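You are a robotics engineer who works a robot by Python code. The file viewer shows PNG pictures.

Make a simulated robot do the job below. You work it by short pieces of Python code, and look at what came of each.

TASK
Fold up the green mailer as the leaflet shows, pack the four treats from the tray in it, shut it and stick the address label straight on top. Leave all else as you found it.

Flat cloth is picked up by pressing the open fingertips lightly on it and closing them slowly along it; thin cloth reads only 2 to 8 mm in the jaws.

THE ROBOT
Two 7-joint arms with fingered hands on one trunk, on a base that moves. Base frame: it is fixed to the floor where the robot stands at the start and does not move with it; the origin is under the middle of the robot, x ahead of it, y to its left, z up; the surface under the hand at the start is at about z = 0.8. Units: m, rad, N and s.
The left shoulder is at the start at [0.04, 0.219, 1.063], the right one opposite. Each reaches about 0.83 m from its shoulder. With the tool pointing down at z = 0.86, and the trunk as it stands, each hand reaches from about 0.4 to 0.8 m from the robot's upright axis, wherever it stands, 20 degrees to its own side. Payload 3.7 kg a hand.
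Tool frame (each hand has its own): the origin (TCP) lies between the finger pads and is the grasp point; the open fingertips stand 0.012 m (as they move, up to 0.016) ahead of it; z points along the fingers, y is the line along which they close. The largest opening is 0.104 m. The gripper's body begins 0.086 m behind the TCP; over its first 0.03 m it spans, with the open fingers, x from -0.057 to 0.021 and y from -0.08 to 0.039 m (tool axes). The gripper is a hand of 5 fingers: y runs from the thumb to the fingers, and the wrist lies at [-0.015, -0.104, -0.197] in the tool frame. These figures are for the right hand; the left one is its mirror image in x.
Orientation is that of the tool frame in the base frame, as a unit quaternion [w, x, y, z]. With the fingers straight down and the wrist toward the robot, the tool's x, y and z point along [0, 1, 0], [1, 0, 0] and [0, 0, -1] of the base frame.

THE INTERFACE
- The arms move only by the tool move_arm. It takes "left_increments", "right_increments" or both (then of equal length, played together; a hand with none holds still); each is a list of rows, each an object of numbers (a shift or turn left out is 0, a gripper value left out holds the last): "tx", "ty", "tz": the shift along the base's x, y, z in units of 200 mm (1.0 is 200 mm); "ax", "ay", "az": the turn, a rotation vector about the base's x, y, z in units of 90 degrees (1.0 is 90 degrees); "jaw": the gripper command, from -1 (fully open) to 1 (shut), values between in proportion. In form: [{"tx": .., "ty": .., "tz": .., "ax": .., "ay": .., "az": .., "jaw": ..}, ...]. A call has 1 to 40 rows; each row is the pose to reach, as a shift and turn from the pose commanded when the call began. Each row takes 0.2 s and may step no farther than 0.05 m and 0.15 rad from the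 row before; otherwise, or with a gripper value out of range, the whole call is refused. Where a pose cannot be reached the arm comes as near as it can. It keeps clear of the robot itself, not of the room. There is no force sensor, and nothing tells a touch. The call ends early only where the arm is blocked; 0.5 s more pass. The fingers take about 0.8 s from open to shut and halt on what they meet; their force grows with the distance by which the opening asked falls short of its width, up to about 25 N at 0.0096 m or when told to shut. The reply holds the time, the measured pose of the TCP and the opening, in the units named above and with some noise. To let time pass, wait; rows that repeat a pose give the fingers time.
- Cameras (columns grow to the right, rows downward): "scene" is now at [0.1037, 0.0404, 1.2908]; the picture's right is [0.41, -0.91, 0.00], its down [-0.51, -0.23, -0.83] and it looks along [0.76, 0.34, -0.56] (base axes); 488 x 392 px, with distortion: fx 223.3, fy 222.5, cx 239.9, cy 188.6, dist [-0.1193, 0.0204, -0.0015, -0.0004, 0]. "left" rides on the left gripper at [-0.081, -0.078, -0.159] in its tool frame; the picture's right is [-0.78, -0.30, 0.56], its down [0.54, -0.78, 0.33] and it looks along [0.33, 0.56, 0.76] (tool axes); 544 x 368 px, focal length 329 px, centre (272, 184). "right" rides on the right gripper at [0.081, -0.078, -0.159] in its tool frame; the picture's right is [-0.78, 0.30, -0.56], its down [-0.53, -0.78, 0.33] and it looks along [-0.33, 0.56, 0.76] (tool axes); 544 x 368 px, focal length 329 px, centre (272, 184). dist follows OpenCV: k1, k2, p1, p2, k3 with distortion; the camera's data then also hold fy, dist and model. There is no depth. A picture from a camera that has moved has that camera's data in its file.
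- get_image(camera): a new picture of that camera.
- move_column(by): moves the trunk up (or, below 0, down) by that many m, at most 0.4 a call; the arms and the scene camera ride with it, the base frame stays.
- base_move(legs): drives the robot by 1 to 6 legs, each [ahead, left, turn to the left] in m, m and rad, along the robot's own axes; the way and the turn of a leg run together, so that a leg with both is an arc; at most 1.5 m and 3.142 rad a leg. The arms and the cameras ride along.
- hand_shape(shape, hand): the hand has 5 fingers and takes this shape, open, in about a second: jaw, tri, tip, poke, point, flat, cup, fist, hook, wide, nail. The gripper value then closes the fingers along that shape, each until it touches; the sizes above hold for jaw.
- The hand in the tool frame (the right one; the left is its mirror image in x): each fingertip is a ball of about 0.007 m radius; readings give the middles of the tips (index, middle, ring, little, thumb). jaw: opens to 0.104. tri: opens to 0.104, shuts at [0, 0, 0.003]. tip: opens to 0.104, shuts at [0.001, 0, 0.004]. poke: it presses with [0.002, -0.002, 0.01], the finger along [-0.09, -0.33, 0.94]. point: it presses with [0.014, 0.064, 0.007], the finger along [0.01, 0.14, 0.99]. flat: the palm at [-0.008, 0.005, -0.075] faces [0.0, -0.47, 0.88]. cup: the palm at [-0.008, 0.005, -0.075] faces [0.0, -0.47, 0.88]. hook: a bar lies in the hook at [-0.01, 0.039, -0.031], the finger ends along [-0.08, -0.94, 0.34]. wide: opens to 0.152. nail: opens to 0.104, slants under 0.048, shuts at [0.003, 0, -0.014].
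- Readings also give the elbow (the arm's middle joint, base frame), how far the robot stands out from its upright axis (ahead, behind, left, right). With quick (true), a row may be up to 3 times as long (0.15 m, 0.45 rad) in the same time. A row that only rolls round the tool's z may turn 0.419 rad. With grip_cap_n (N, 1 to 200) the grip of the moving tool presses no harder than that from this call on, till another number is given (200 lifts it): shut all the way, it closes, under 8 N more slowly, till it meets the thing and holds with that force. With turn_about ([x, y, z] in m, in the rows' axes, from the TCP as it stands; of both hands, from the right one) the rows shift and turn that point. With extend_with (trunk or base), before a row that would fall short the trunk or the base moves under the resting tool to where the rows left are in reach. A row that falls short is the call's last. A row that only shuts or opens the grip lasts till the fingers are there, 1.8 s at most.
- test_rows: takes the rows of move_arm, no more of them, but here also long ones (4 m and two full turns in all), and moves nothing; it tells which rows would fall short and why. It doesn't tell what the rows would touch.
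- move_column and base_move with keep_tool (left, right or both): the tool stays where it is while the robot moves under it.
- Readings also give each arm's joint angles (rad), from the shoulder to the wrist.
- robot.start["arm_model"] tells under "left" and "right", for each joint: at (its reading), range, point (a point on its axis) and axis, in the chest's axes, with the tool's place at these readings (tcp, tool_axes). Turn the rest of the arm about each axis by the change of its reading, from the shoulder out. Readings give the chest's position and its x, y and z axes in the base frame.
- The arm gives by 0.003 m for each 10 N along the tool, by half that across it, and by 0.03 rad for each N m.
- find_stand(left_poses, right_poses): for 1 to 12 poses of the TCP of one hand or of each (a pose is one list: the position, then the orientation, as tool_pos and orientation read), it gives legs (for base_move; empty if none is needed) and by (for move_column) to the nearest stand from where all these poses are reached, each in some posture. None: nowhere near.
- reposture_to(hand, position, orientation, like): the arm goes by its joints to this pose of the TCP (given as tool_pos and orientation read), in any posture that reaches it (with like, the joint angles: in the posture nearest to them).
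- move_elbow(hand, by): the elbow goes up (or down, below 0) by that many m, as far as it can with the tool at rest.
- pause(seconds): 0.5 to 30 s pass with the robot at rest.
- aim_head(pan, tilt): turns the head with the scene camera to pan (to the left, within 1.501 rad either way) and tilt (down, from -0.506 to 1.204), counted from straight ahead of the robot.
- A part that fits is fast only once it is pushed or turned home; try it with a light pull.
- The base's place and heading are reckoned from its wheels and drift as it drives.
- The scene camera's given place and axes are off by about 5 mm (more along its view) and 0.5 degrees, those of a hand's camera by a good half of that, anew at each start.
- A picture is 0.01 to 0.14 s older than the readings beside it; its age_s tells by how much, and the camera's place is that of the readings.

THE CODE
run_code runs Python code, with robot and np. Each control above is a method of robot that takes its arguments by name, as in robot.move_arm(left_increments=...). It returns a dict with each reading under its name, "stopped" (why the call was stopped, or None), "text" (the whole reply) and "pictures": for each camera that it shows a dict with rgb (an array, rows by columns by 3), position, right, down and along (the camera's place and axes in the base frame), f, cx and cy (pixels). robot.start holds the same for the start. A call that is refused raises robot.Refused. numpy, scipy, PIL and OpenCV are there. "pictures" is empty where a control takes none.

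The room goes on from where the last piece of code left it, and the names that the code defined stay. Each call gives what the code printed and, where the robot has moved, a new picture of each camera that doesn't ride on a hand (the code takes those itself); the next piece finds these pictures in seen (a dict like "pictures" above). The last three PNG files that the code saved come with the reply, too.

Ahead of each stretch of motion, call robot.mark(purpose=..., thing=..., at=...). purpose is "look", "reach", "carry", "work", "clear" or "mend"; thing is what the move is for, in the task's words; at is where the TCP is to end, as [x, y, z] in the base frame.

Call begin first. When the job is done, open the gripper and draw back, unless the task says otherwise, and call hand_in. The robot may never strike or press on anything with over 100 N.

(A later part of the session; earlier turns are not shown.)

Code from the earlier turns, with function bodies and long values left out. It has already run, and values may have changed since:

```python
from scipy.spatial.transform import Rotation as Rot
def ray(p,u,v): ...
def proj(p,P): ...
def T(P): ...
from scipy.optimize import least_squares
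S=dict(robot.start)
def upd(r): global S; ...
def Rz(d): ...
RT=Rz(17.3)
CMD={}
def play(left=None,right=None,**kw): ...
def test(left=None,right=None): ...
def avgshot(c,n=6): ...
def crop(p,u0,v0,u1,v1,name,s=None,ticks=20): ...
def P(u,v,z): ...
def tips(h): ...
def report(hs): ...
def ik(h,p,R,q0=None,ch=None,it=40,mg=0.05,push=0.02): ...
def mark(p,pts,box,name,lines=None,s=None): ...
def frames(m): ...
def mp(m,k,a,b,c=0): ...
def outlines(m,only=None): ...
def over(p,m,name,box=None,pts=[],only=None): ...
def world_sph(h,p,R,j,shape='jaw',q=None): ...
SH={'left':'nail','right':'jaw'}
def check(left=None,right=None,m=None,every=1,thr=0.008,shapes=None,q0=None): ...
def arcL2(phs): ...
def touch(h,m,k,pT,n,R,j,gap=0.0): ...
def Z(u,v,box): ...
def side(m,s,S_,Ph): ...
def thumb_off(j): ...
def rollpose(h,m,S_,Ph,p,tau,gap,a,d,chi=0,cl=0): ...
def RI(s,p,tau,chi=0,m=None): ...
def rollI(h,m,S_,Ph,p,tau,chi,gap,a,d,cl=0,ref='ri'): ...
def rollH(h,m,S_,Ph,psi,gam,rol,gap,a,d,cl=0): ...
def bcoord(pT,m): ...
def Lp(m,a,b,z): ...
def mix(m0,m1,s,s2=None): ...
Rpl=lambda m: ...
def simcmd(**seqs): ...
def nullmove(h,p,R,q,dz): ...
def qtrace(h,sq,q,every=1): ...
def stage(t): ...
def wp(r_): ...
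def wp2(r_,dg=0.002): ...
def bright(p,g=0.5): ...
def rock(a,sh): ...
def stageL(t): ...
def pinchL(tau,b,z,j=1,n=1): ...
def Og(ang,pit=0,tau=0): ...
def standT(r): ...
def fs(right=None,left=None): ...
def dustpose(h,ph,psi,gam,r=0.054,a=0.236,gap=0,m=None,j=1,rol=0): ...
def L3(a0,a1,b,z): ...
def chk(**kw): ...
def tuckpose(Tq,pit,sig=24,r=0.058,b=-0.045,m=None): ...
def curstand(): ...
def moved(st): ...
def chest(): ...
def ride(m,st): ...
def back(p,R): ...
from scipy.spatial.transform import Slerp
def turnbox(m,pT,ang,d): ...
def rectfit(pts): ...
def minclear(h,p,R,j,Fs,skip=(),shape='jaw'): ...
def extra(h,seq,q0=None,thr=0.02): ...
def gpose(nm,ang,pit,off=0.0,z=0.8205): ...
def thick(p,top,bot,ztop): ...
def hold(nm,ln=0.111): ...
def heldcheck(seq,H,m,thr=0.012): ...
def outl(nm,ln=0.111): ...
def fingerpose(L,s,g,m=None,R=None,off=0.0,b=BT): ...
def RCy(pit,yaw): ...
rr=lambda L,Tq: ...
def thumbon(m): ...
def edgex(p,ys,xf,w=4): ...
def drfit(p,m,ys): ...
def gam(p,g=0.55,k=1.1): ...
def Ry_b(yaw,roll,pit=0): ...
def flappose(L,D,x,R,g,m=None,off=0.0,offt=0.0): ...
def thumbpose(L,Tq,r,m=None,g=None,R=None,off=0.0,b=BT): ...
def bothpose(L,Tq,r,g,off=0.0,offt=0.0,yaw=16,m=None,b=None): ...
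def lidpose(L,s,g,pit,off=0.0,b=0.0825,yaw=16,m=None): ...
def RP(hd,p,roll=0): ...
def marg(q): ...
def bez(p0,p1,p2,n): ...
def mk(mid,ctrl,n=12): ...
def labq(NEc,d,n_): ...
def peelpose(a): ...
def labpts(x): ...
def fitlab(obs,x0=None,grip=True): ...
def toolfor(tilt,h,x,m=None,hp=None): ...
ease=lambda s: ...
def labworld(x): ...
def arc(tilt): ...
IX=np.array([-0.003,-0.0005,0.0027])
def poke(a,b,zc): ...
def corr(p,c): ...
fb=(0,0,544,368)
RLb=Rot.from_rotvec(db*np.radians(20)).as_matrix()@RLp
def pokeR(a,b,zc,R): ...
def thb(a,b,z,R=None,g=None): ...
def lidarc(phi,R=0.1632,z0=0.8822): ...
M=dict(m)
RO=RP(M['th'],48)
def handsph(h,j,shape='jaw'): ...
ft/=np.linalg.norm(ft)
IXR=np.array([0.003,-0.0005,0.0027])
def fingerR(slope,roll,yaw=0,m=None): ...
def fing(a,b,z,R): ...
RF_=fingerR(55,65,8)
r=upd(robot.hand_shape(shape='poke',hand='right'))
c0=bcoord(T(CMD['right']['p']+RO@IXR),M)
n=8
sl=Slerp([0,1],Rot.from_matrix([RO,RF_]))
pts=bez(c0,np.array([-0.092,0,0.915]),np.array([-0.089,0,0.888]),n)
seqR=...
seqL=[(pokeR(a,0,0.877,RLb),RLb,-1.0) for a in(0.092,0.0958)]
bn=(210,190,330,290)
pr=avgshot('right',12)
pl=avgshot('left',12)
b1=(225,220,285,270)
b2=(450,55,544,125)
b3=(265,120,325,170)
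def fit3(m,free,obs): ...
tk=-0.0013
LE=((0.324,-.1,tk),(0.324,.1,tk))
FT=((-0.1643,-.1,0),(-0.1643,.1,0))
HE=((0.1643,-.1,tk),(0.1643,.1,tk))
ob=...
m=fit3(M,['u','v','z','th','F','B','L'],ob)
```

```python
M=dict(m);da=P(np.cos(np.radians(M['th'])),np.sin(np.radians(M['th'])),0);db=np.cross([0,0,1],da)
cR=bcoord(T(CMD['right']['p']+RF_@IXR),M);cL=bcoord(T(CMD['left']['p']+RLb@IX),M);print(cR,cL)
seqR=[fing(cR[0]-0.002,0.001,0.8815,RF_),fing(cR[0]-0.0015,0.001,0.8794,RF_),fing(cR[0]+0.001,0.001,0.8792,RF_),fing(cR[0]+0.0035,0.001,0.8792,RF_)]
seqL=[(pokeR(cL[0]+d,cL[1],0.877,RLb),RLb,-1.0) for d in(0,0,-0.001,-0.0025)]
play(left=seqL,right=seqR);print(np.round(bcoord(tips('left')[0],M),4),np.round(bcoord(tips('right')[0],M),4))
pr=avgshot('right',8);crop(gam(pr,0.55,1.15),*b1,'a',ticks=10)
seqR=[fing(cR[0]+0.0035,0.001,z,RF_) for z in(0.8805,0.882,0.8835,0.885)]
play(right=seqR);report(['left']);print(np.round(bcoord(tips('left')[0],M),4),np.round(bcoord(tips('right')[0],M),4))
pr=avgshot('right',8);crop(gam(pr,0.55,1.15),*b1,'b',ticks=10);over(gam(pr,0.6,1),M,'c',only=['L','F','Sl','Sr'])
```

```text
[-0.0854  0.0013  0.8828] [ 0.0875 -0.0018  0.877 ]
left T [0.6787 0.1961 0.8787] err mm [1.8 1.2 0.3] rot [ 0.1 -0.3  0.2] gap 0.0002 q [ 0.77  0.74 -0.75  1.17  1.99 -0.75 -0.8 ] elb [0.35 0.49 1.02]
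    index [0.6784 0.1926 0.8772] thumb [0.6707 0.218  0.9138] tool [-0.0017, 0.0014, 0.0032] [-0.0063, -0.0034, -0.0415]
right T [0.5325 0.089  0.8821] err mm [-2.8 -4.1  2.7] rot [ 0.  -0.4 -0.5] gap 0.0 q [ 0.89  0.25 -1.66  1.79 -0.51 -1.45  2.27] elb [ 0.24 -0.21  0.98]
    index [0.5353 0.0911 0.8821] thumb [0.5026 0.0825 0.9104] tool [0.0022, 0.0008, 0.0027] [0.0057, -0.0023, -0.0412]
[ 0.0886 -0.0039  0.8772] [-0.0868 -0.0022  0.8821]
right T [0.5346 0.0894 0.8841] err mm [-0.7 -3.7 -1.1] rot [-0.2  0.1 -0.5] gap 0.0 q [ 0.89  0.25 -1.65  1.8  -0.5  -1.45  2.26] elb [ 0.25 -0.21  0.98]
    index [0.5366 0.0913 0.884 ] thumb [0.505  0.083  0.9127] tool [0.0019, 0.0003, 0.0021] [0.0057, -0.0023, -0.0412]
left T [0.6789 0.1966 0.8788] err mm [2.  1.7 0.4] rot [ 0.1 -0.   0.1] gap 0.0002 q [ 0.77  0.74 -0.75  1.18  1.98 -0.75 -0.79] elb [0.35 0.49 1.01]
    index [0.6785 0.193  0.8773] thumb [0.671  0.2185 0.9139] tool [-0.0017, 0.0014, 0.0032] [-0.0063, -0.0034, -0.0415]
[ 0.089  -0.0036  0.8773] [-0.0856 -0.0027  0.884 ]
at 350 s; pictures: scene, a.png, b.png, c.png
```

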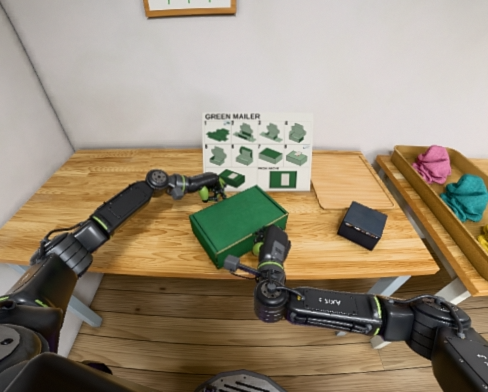

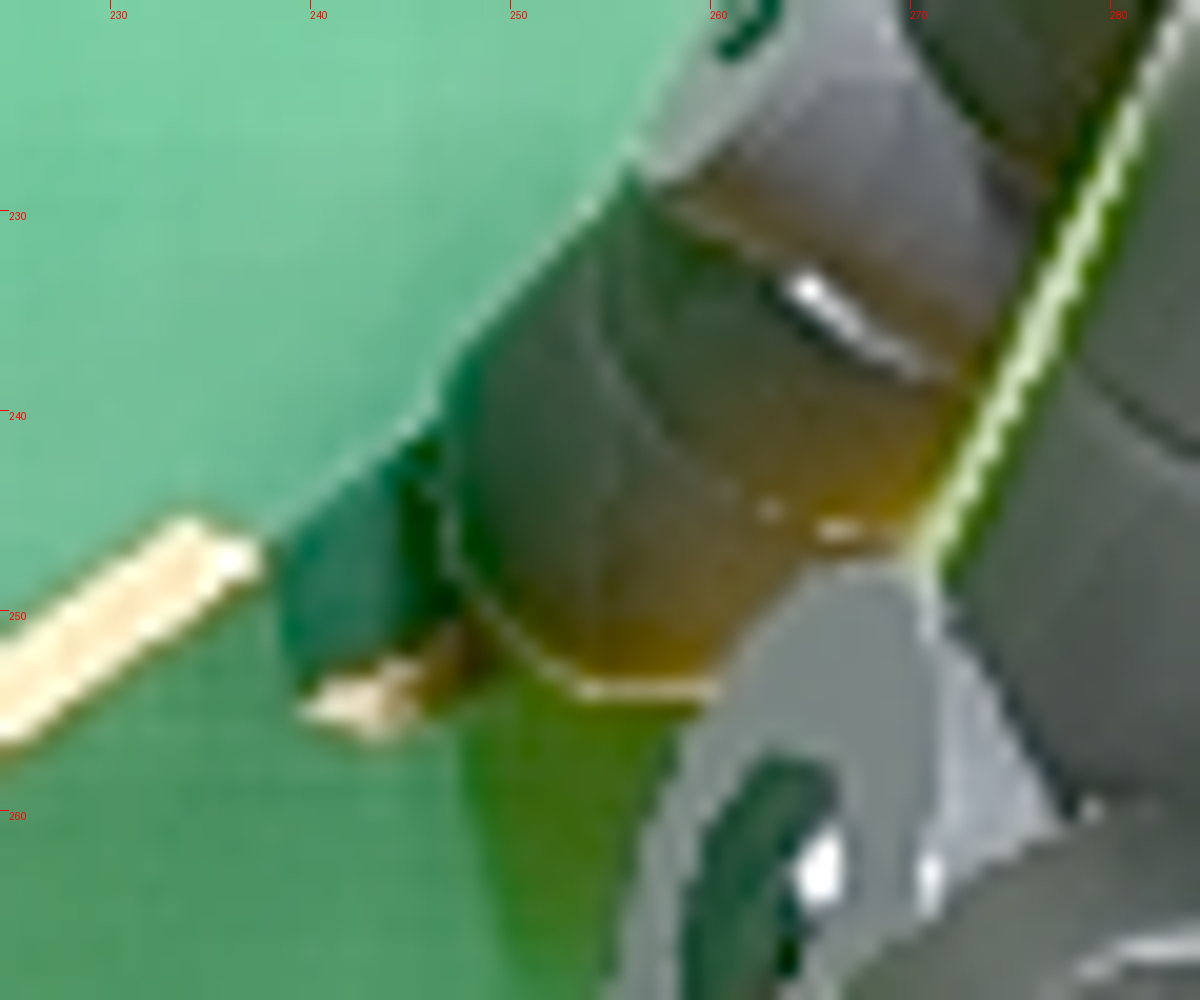

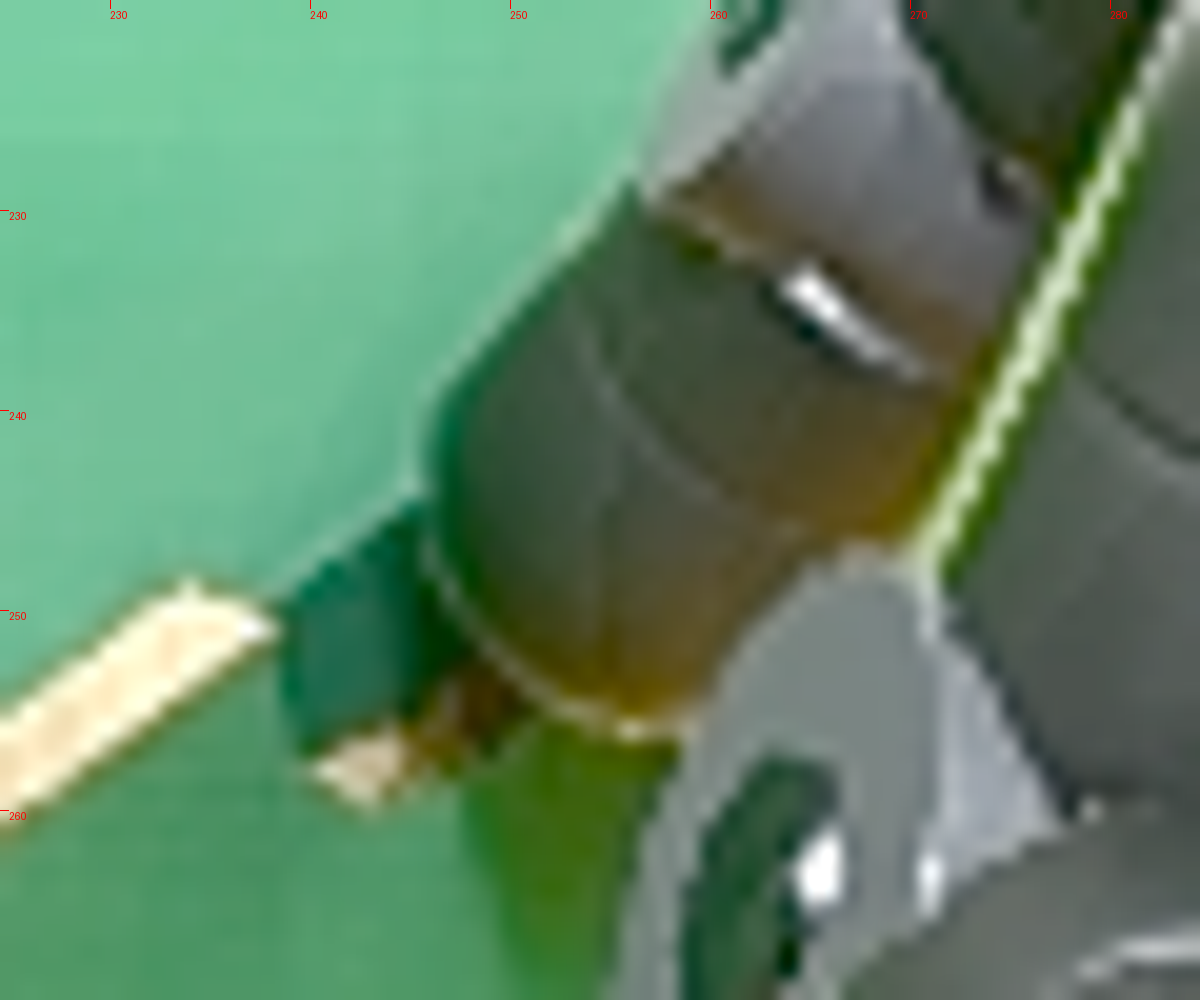

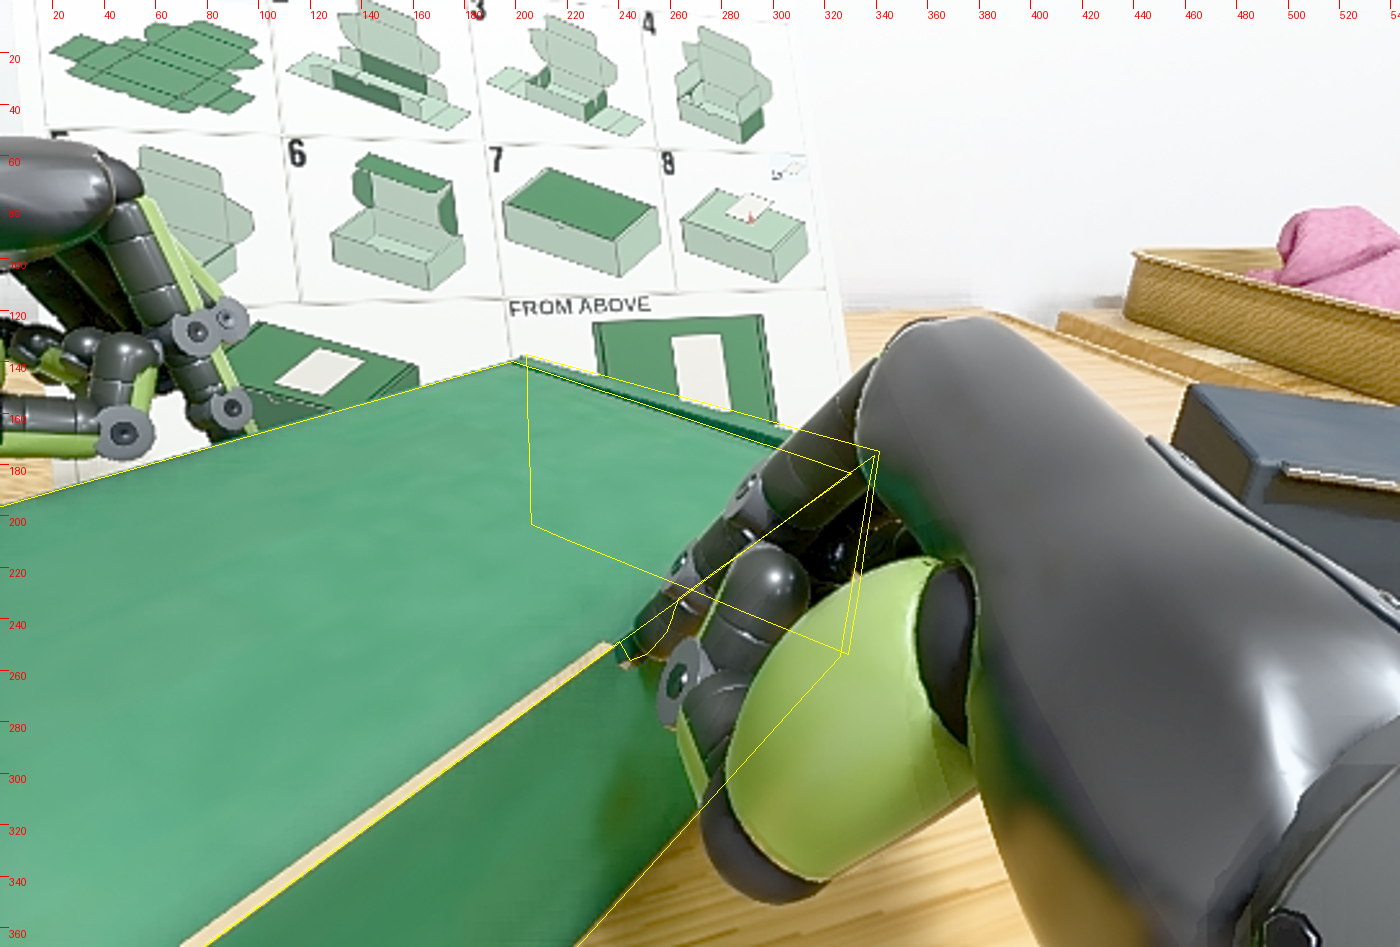

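```python
robot.mark(purpose='mend',thing='back wall of the mailer, leaned out to free the lid',at=[float(x) for x in pokeR(0.082,0,0.8895,RLb)])
seqL=[(pokeR(a,-0.001,z,RLb),RLb,-1.0) for a,z in[(0.090,0.879),(0.091,0.889),(0.085,0.898),(0.075,0.898),(0.0735,0.893),(0.0735,0.8895),(0.076,0.8895),(0.079,0.8895),(0.082,0.8895)]]
seqR=[fing(-0.088,0.001,0.885,RF_),fing(-0.089,0.001,0.889,RF_)]
play(left=seqL,right=seqR);print(np.round(bcoord(tips('left')[0],M),4),np.round(bcoord(tips('right')[0],M),4))
pr=avgshot('right',8);pl=avgshot('left',8)
over(gam(pr,0.6,1),M,'a',only=['L','F','Sl','Sr']);over(gam(pl,0.7,1),M,'b',only=['L','F','Sr'])
```

```text
left T [0.6729 0.1927 0.8924] err mm [-1.1 -1.1  1.5] rot [-0.3 -0.1 -0.1] gap 0.0002 q [ 0.78  0.77 -0.78  1.23  1.99 -0.74 -0.74] elb [0.35 0.5  1.02]
    index [0.6721 0.1901 0.8908] thumb [0.665  0.2149 0.9273] tool [-0.0014, 0.0005, 0.0028] [-0.0063, -0.0034, -0.0415]
right T [0.5288 0.0888 0.8888] err mm [-0.7 -0.2 -0.4] rot [ 0.1 -0.2 -0.1] gap 0.0 q [ 0.89  0.26 -1.65  1.83 -0.5  -1.46  2.25] elb [ 0.24 -0.21  0.98]
    index [0.5324 0.0907 0.8881] thumb [0.4992 0.082  0.9172] tool [0.0018, 0.001, 0.0036] [0.0057, -0.0023, -0.0412]
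[ 0.0821 -0.0022  0.8908] [-0.0894 -0.0007  0.8881]
at 352 s; pictures: scene, a.png, b.png
```

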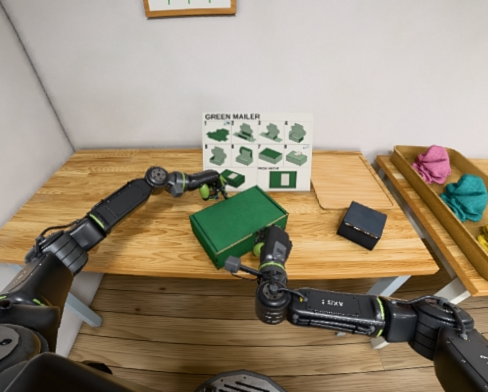

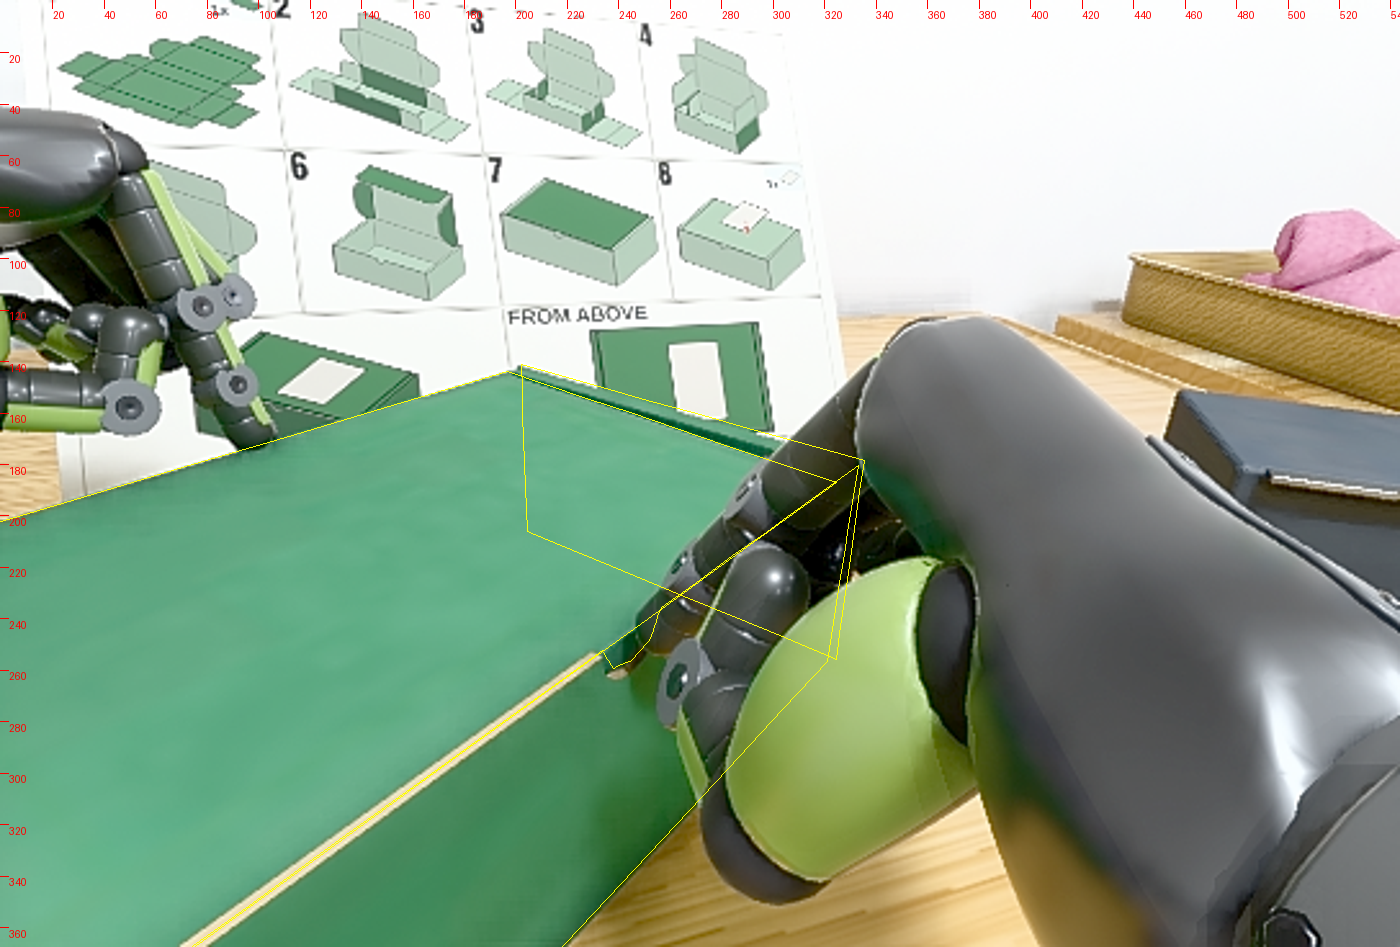

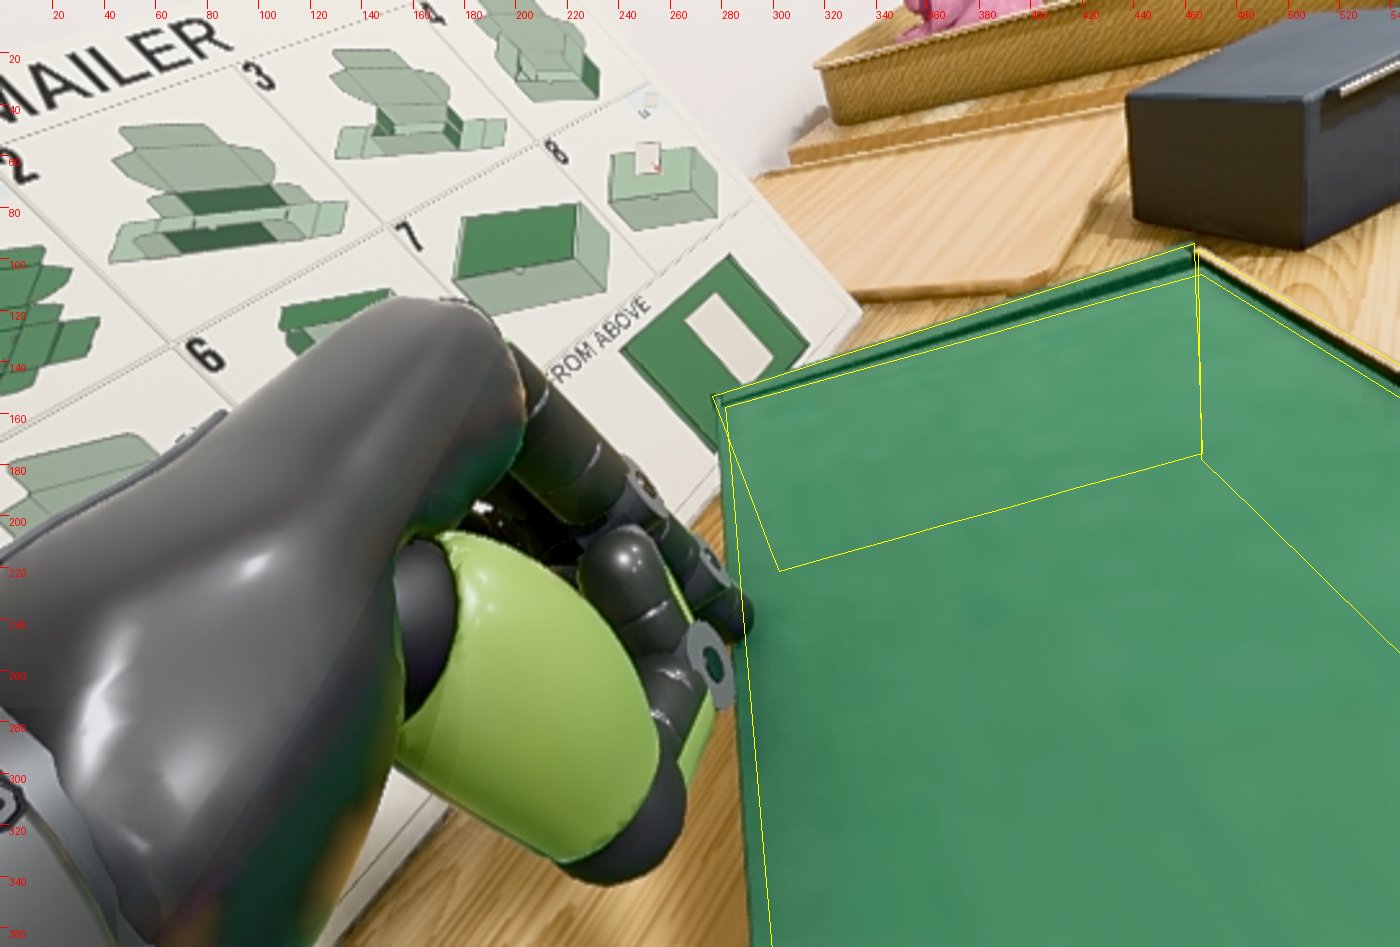

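```python
for slope,roll,yaw in[(18,0,0),(18,0,-15),(16,20,-10),(14,25,0),(14,25,-10),(20,15,-10)]:
    R=fingerR(slope,roll,yaw);print('--',slope,roll,yaw,'rot',np.degrees(Rot.from_matrix(R@RF_.T).magnitude()).round())
    p,R,j=fing(-0.086,0,0.879,R);q,e=ik('right',p,R)
    for _ in range(3):q,e=ik('right',p,R,q)
    n_,W,r_=world_sph('right',p,R,j,'poke',q)
    d=np.hypot(np.maximum(0,0.444-W[:,0]),np.maximum(0,W[:,2]-0.8))-r_;i=np.argsort(d)[:3]
    print(np.round(q,2),round(e,4),[(n_[k],round(d[k]*1000)) for k in i])
    f=T(R@ft);y=np.array([0,1.,0]);y-=ft*(y@ft);y/=np.linalg.norm(y);dd=T(R@y);print('  nail tip',np.round((0.007*(f+dd))@Rz(M['th'])*1000,1))
crop(gam(pr,0.6,1.1),70,135,125,185,'a',ticks=10)
```

```text
-- 18 0 0 rot 70.0
[ 1.03  0.14 -2.27  1.05 -1.57 -1.57  2.95] 0.0077 [('wr__', -19), ('wr__', -17), ('wr__', -14)]
  nail tip [8.8 0.  4.5]
-- 18 0 -15 rot 64.0
[ 0.87  0.18 -2.    1.11 -1.64 -1.5   2.7 ] 0.0 [('wr_', 2), ('wr__', 3), ('th_', 6)]
  nail tip [ 8.5 -2.3  4.5]
-- 16 20 -10 rot 53.0
[ 0.77  0.11 -1.89  1.06 -1.56 -1.56  2.9 ] 0.0 [('palm__', -1), ('wr_', 3), ('th_', 4)]
  nail tip [ 8.  -3.8  4.4]
-- 14 25 0 rot 54.0
[ 0.76  0.22 -1.82  1.13 -1.64 -1.46  2.95] 0.0307 [('palm__', -10), ('wr_', -6), ('palm__', 0)]
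  nail tip [ 8.3 -3.   4.5]
-- 14 25 -10 rot 52.0
[ 0.73  0.08 -1.85  1.01 -1.55 -1.6   2.95] 0.0001 [('palm__', -3), ('th_', 2), ('wr_', 3)]
  nail tip [ 7.7 -4.4  4.5]
-- 20 15 -10 rot 54.0
[ 0.82  0.18 -1.92  1.15 -1.56 -1.49  2.82] 0.0 [('wr_', 8), ('palm__', 8), ('th_', 10)]
  nail tip [ 8.4 -3.3  4. ]
at 352 s; pictures: a.png
```

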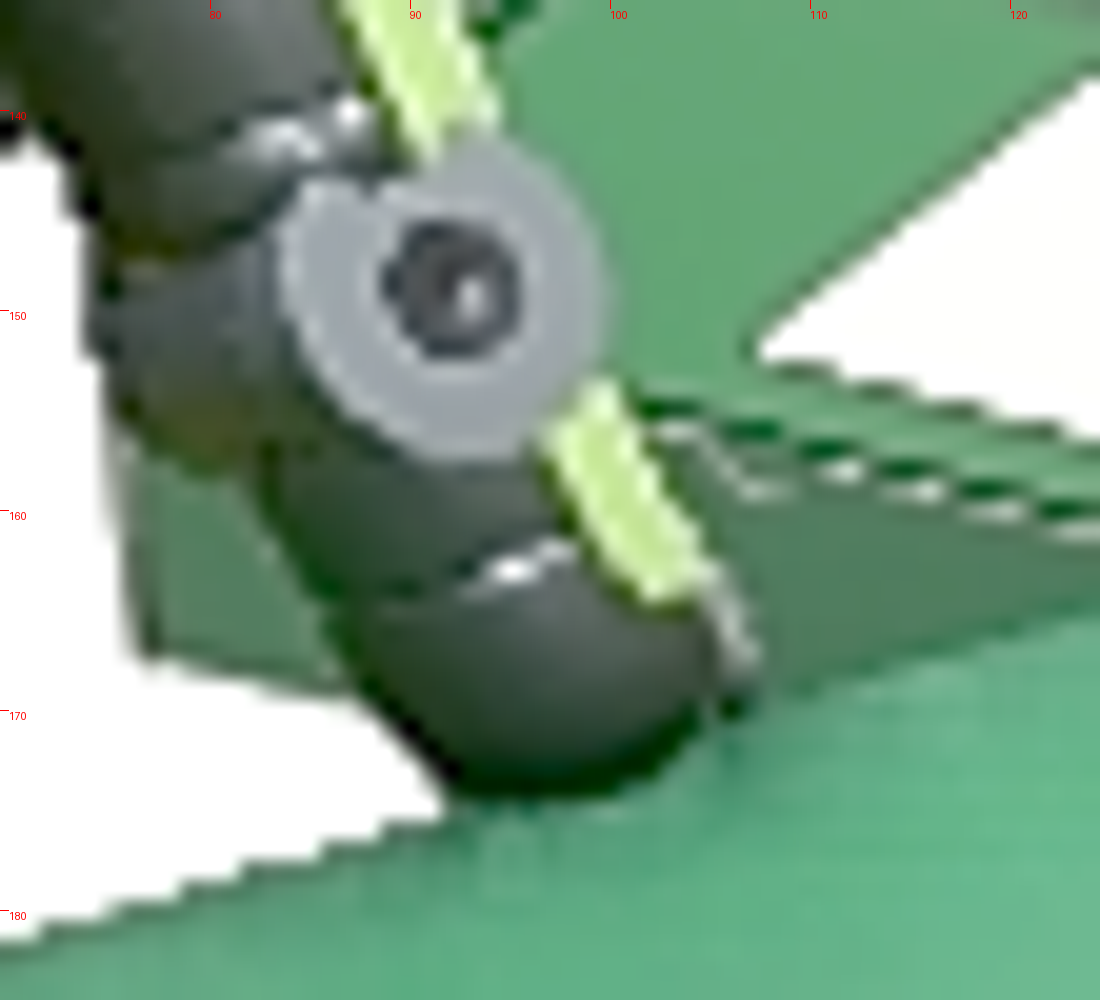

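```python
RG_=fingerR(23,8,-14)
n=8;sl=Slerp([0,1],Rot.from_matrix([RF_,RG_]));pts=bez(np.array([-0.089,0.001,0.889]),np.array([-0.099,0.001,0.89]),np.array([-0.096,0.001,0.8825]),n)
seqR=[fing(*pts[i],sl((i+1)/n).as_matrix()) for i in range(n)]+[fing(-0.091,0.001,0.8803,RG_),fing(-0.0868,0.001,0.880,RG_)]
seqL=[(pokeR(a,-0.001,z,RLb),RLb,-1.0) for a,z in[(0.087,0.893),(0.091,0.886),(0.090,0.878),(0.088,0.877)]]
check(right=seqR,m=M,thr=0.004)
for p,R,j in seqR[-4:]:
    n_,W,r_=world_sph('right',p,R,j,'poke');d=np.hypot(np.maximum(0,0.444-W[:,0]),np.maximum(0,W[:,2]-0.8))-r_;print(n_[d.argmin()],round(d.min()*1000))
test(right=seqR)
```

```text
r 8 [0.529 0.087 0.881]   F:ix 2 | L:ix 4 | T:ix 4
r 9 [0.532 0.09  0.88 ]  [ 0.85  0.22 -1.94  1.24 -1.55 -1.43  2.67] F:ix -1,ix_ 3 | L:ix -1 | T:ix -1
th_ 31
th_ 20
th_ 17
th_ 16
every row is in reach
right fingertips at the last pose, as now bent (base frame): [[0.482, 0.247, 0.881], [0.451, 0.206, 0.877], [0.455, 0.189, 0.872], [0.458, 0.175, 0.869], [0.446, 0.221, 0.879]]
at 352 s; pictures: scene
```

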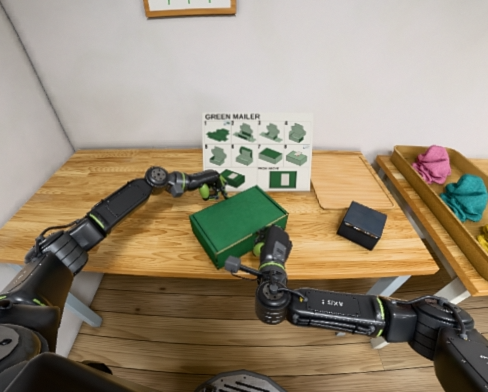

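```python
robot.mark(purpose='mend',thing='lid of the mailer, to look for the address label inside',at=[float(x) for x in seqR[-1][0]])
play(left=seqL,right=seqR);print(np.round(bcoord(tips('left')[0],M),4),np.round(bcoord(tips('right')[0],M),4))
pr=avgshot('right',8);pl=avgshot('left',8)
over(gam(pr,0.6,1),M,'a',only=['L','F','Sl','Sr']);crop(gam(pr,0.5,1.15),*b1,'b',ticks=10);over(gam(pl,0.7,1),M,'c',only=['L','F','Sr'])
```

```text
left T [0.6794 0.1982 0.878 ] err mm [ 0.5  0.9 -0.4] rot [-0.1 -0.1 -0. ] gap 0.0002 q [ 0.77  0.74 -0.76  1.17  2.   -0.76 -0.8 ] elb [0.35 0.49 1.02]
    index [0.6789 0.195  0.8765] thumb [0.6715 0.2202 0.913 ] tool [-0.0016, 0.0011, 0.003] [-0.0063, -0.0034, -0.0415]
right T [0.5311 0.0888 0.8786] err mm [-1.2 -1.  -1.6] rot [ 0.2 -0.1 -0.3] gap 0.0 q [ 0.9   0.2  -2.03  1.24 -1.47 -1.5   2.68] elb [ 0.25 -0.2   0.98]
    index [0.5338 0.0918 0.8796] thumb [0.4911 0.0772 0.8792] tool [0.0018, 0.001, 0.0036] [0.0057, -0.0023, -0.0412]
[ 0.0904 -0.0022  0.8765] [-0.0877 -0.0007  0.8796]
at 355 s; pictures: scene, a.png, b.png, c.png
```

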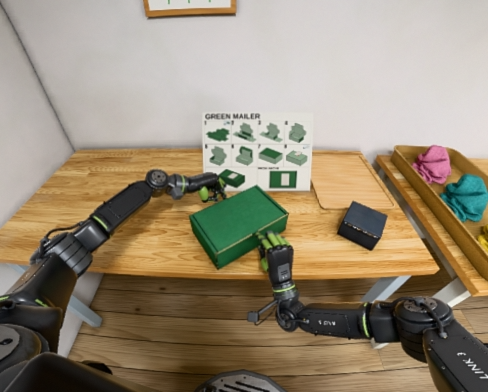

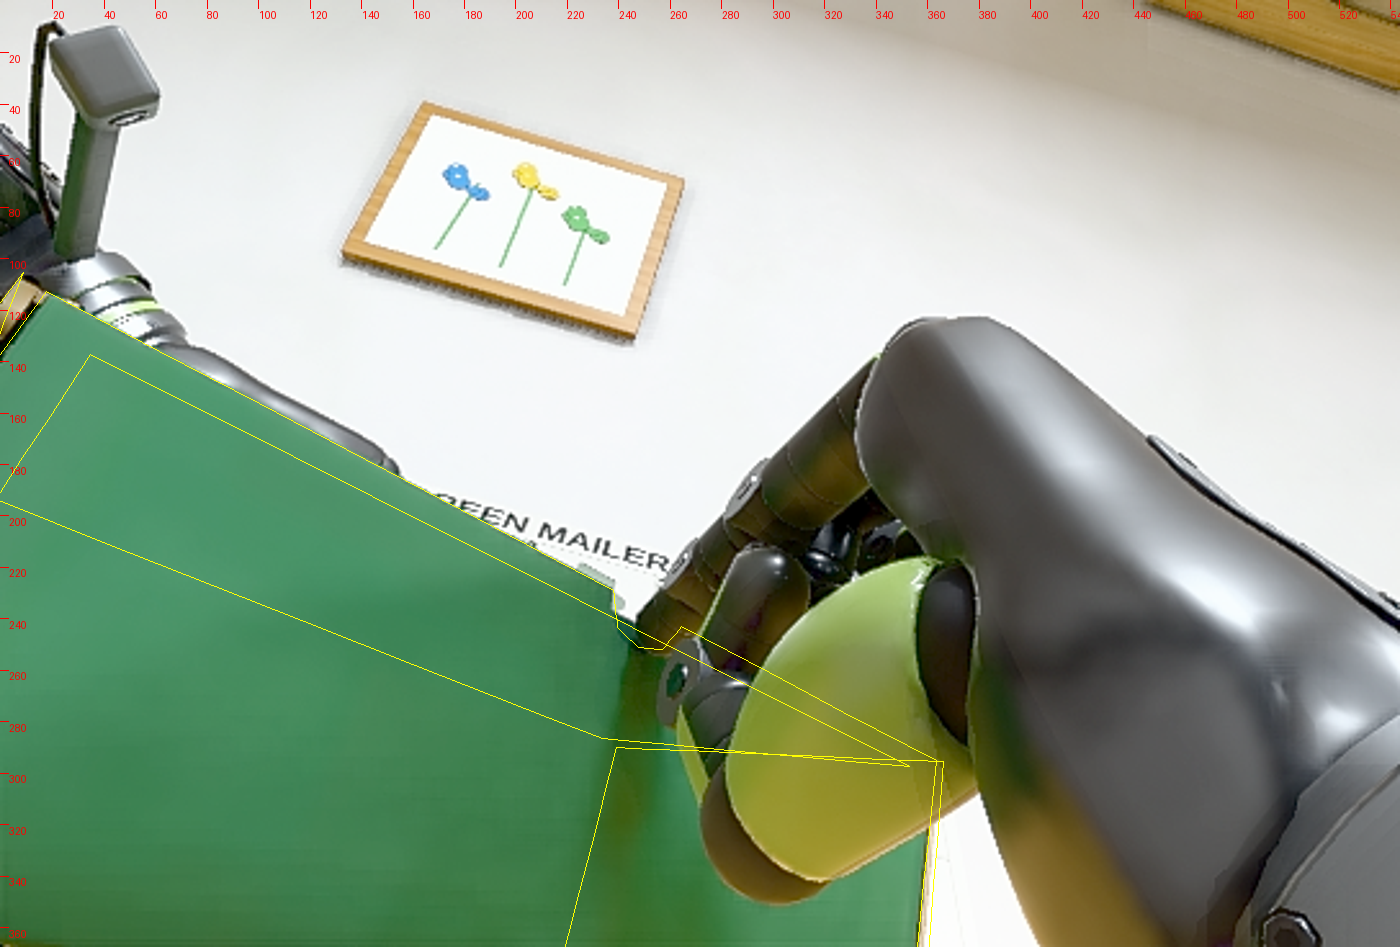

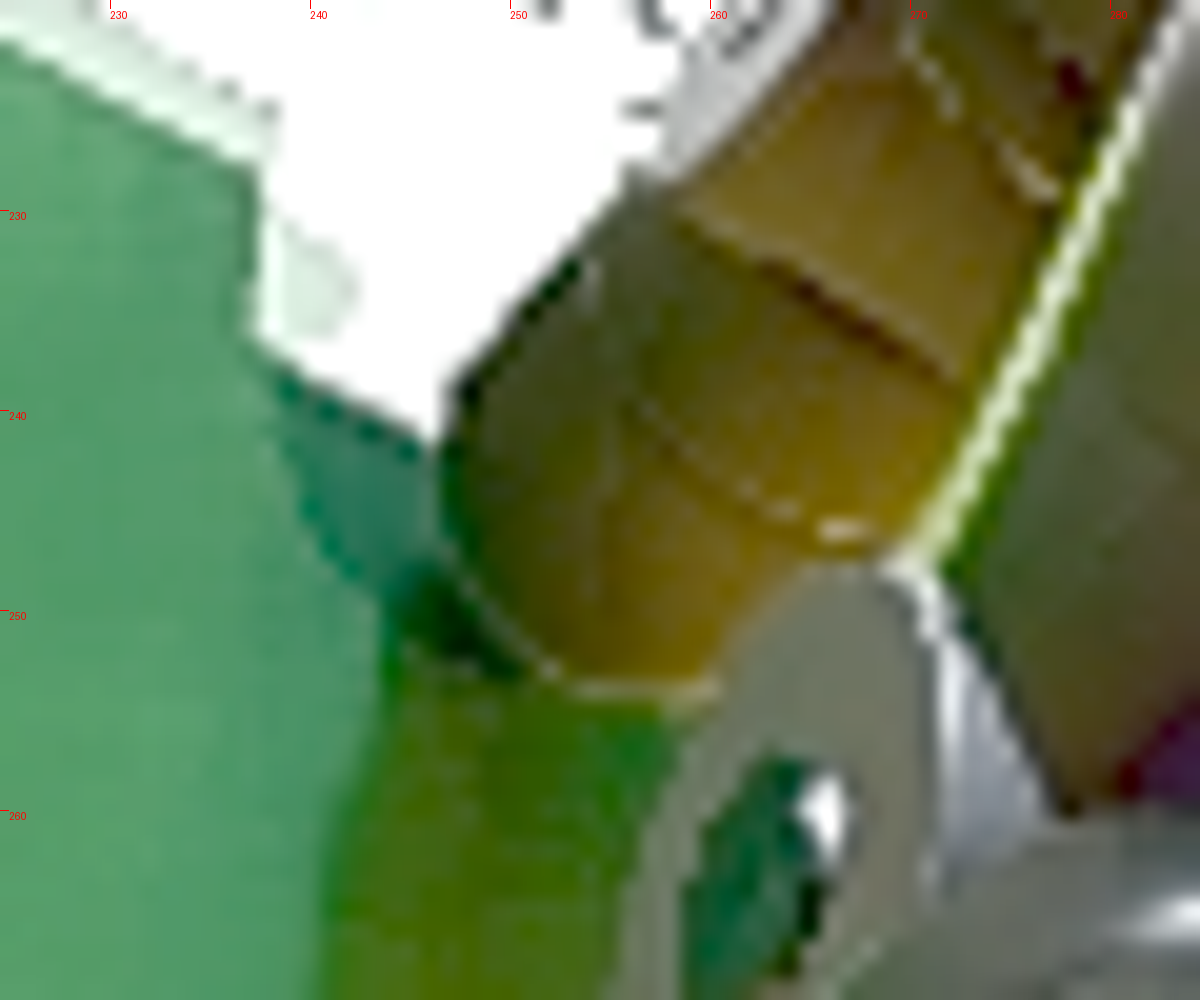

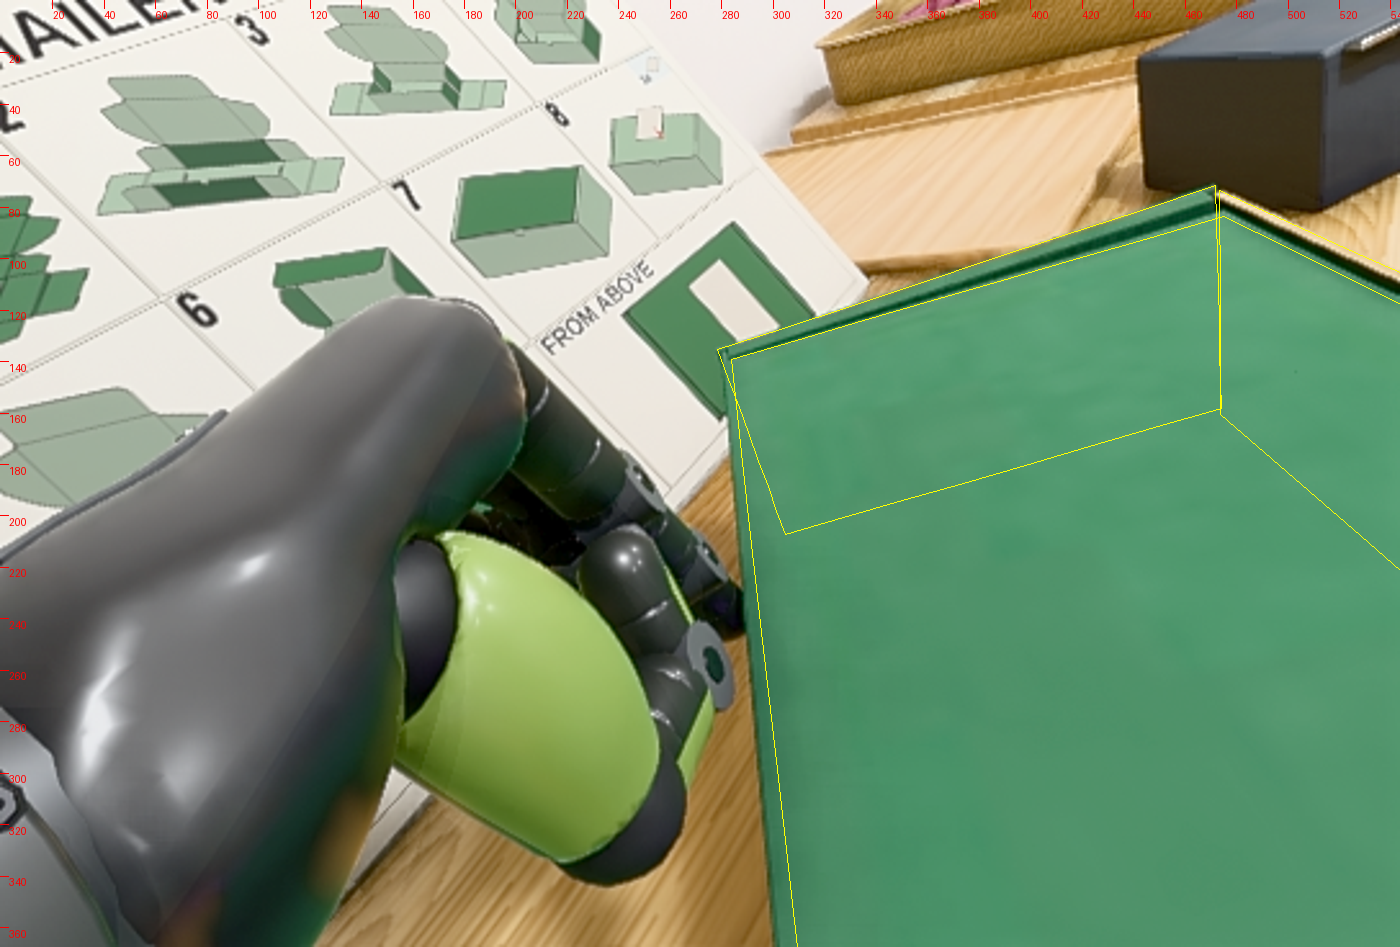

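```python
seqR=[fing(-0.0862,0.0015,0.8792,RG_),fing(-0.0835,0.0015,0.8792,RG_),fing(-0.0815,0.0015,0.8795,RG_)]
play(right=seqR);report(['left']);print(np.round(bcoord(tips('left')[0],M),4),np.round(bcoord(tips('right')[0],M),4))
pr=avgshot('right',8);crop(gam(pr,0.5,1.15),*b1,'a',ticks=10)
seqR=[fing(-0.0812,0.0015,z,RG_) for z in(0.882,0.8855,0.8895)]
play(right=seqR);report(['left']);print(np.round(bcoord(tips('left')[0],M),4),np.round(bcoord(tips('right')[0],M),4))
pr=avgshot('right',8);crop(gam(pr,0.5,1.15),*b1,'b',ticks=10);over(gam(pr,0.6,1),M,'c',only=['L','F','Sl','Sr'])
```

```text
right T [0.5339 0.092  0.8785] err mm [-2.4 -1.3 -1.2] rot [ 0.3 -0.  -0.1] gap 0.0 q [ 0.9   0.19 -2.03  1.22 -1.47 -1.5   2.68] elb [ 0.25 -0.19  0.98]
    index [0.5366 0.0938 0.88  ] thumb [0.4939 0.0803 0.8792] tool [0.0008, 0.0016, 0.0031] [0.0057, -0.0023, -0.0412]
left T [0.6797 0.1987 0.8782] err mm [ 0.9  1.3 -0.2] rot [-0.1 -0.1  0. ] gap 0.0002 q [ 0.77  0.74 -0.76  1.16  2.   -0.76 -0.8 ] elb [0.35 0.49 1.02]
    index [0.6784 0.1957 0.8765] thumb [0.6718 0.2206 0.9132] tool [-0.002, 0.0003, 0.003] [-0.0063, -0.0034, -0.0415]
[ 0.0904 -0.0013  0.8765] [-0.0842 -0.0007  0.88  ]
right T [0.5354 0.0935 0.8897] err mm [-1.1  0.  -0. ] rot [0.4 0.  0. ] gap 0.0 q [ 0.92  0.2  -2.02  1.27 -1.46 -1.48  2.66] elb [ 0.25 -0.2   0.99]
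    index [0.5371 0.096  0.8898] thumb [0.4955 0.0817 0.8904] tool [0.0016, 0.0, 0.0026] [0.0057, -0.0023, -0.0412]
left T [0.6793 0.1985 0.878 ] err mm [ 0.4  1.1 -0.4] rot [-0.1 -0.1 -0.2] gap 0.0002 q [ 0.77  0.74 -0.76  1.17  2.   -0.76 -0.8 ] elb [0.35 0.49 1.02]
    index [0.6785 0.195  0.8772] thumb [0.6715 0.2205 0.913 ] tool [-0.0022, 0.0014, 0.0026] [-0.0063, -0.0034, -0.0415]
[ 0.0901 -0.002   0.8772] [-0.0825  0.0008  0.8898]
at 357 s; pictures: scene, a.png, b.png, c.png
```

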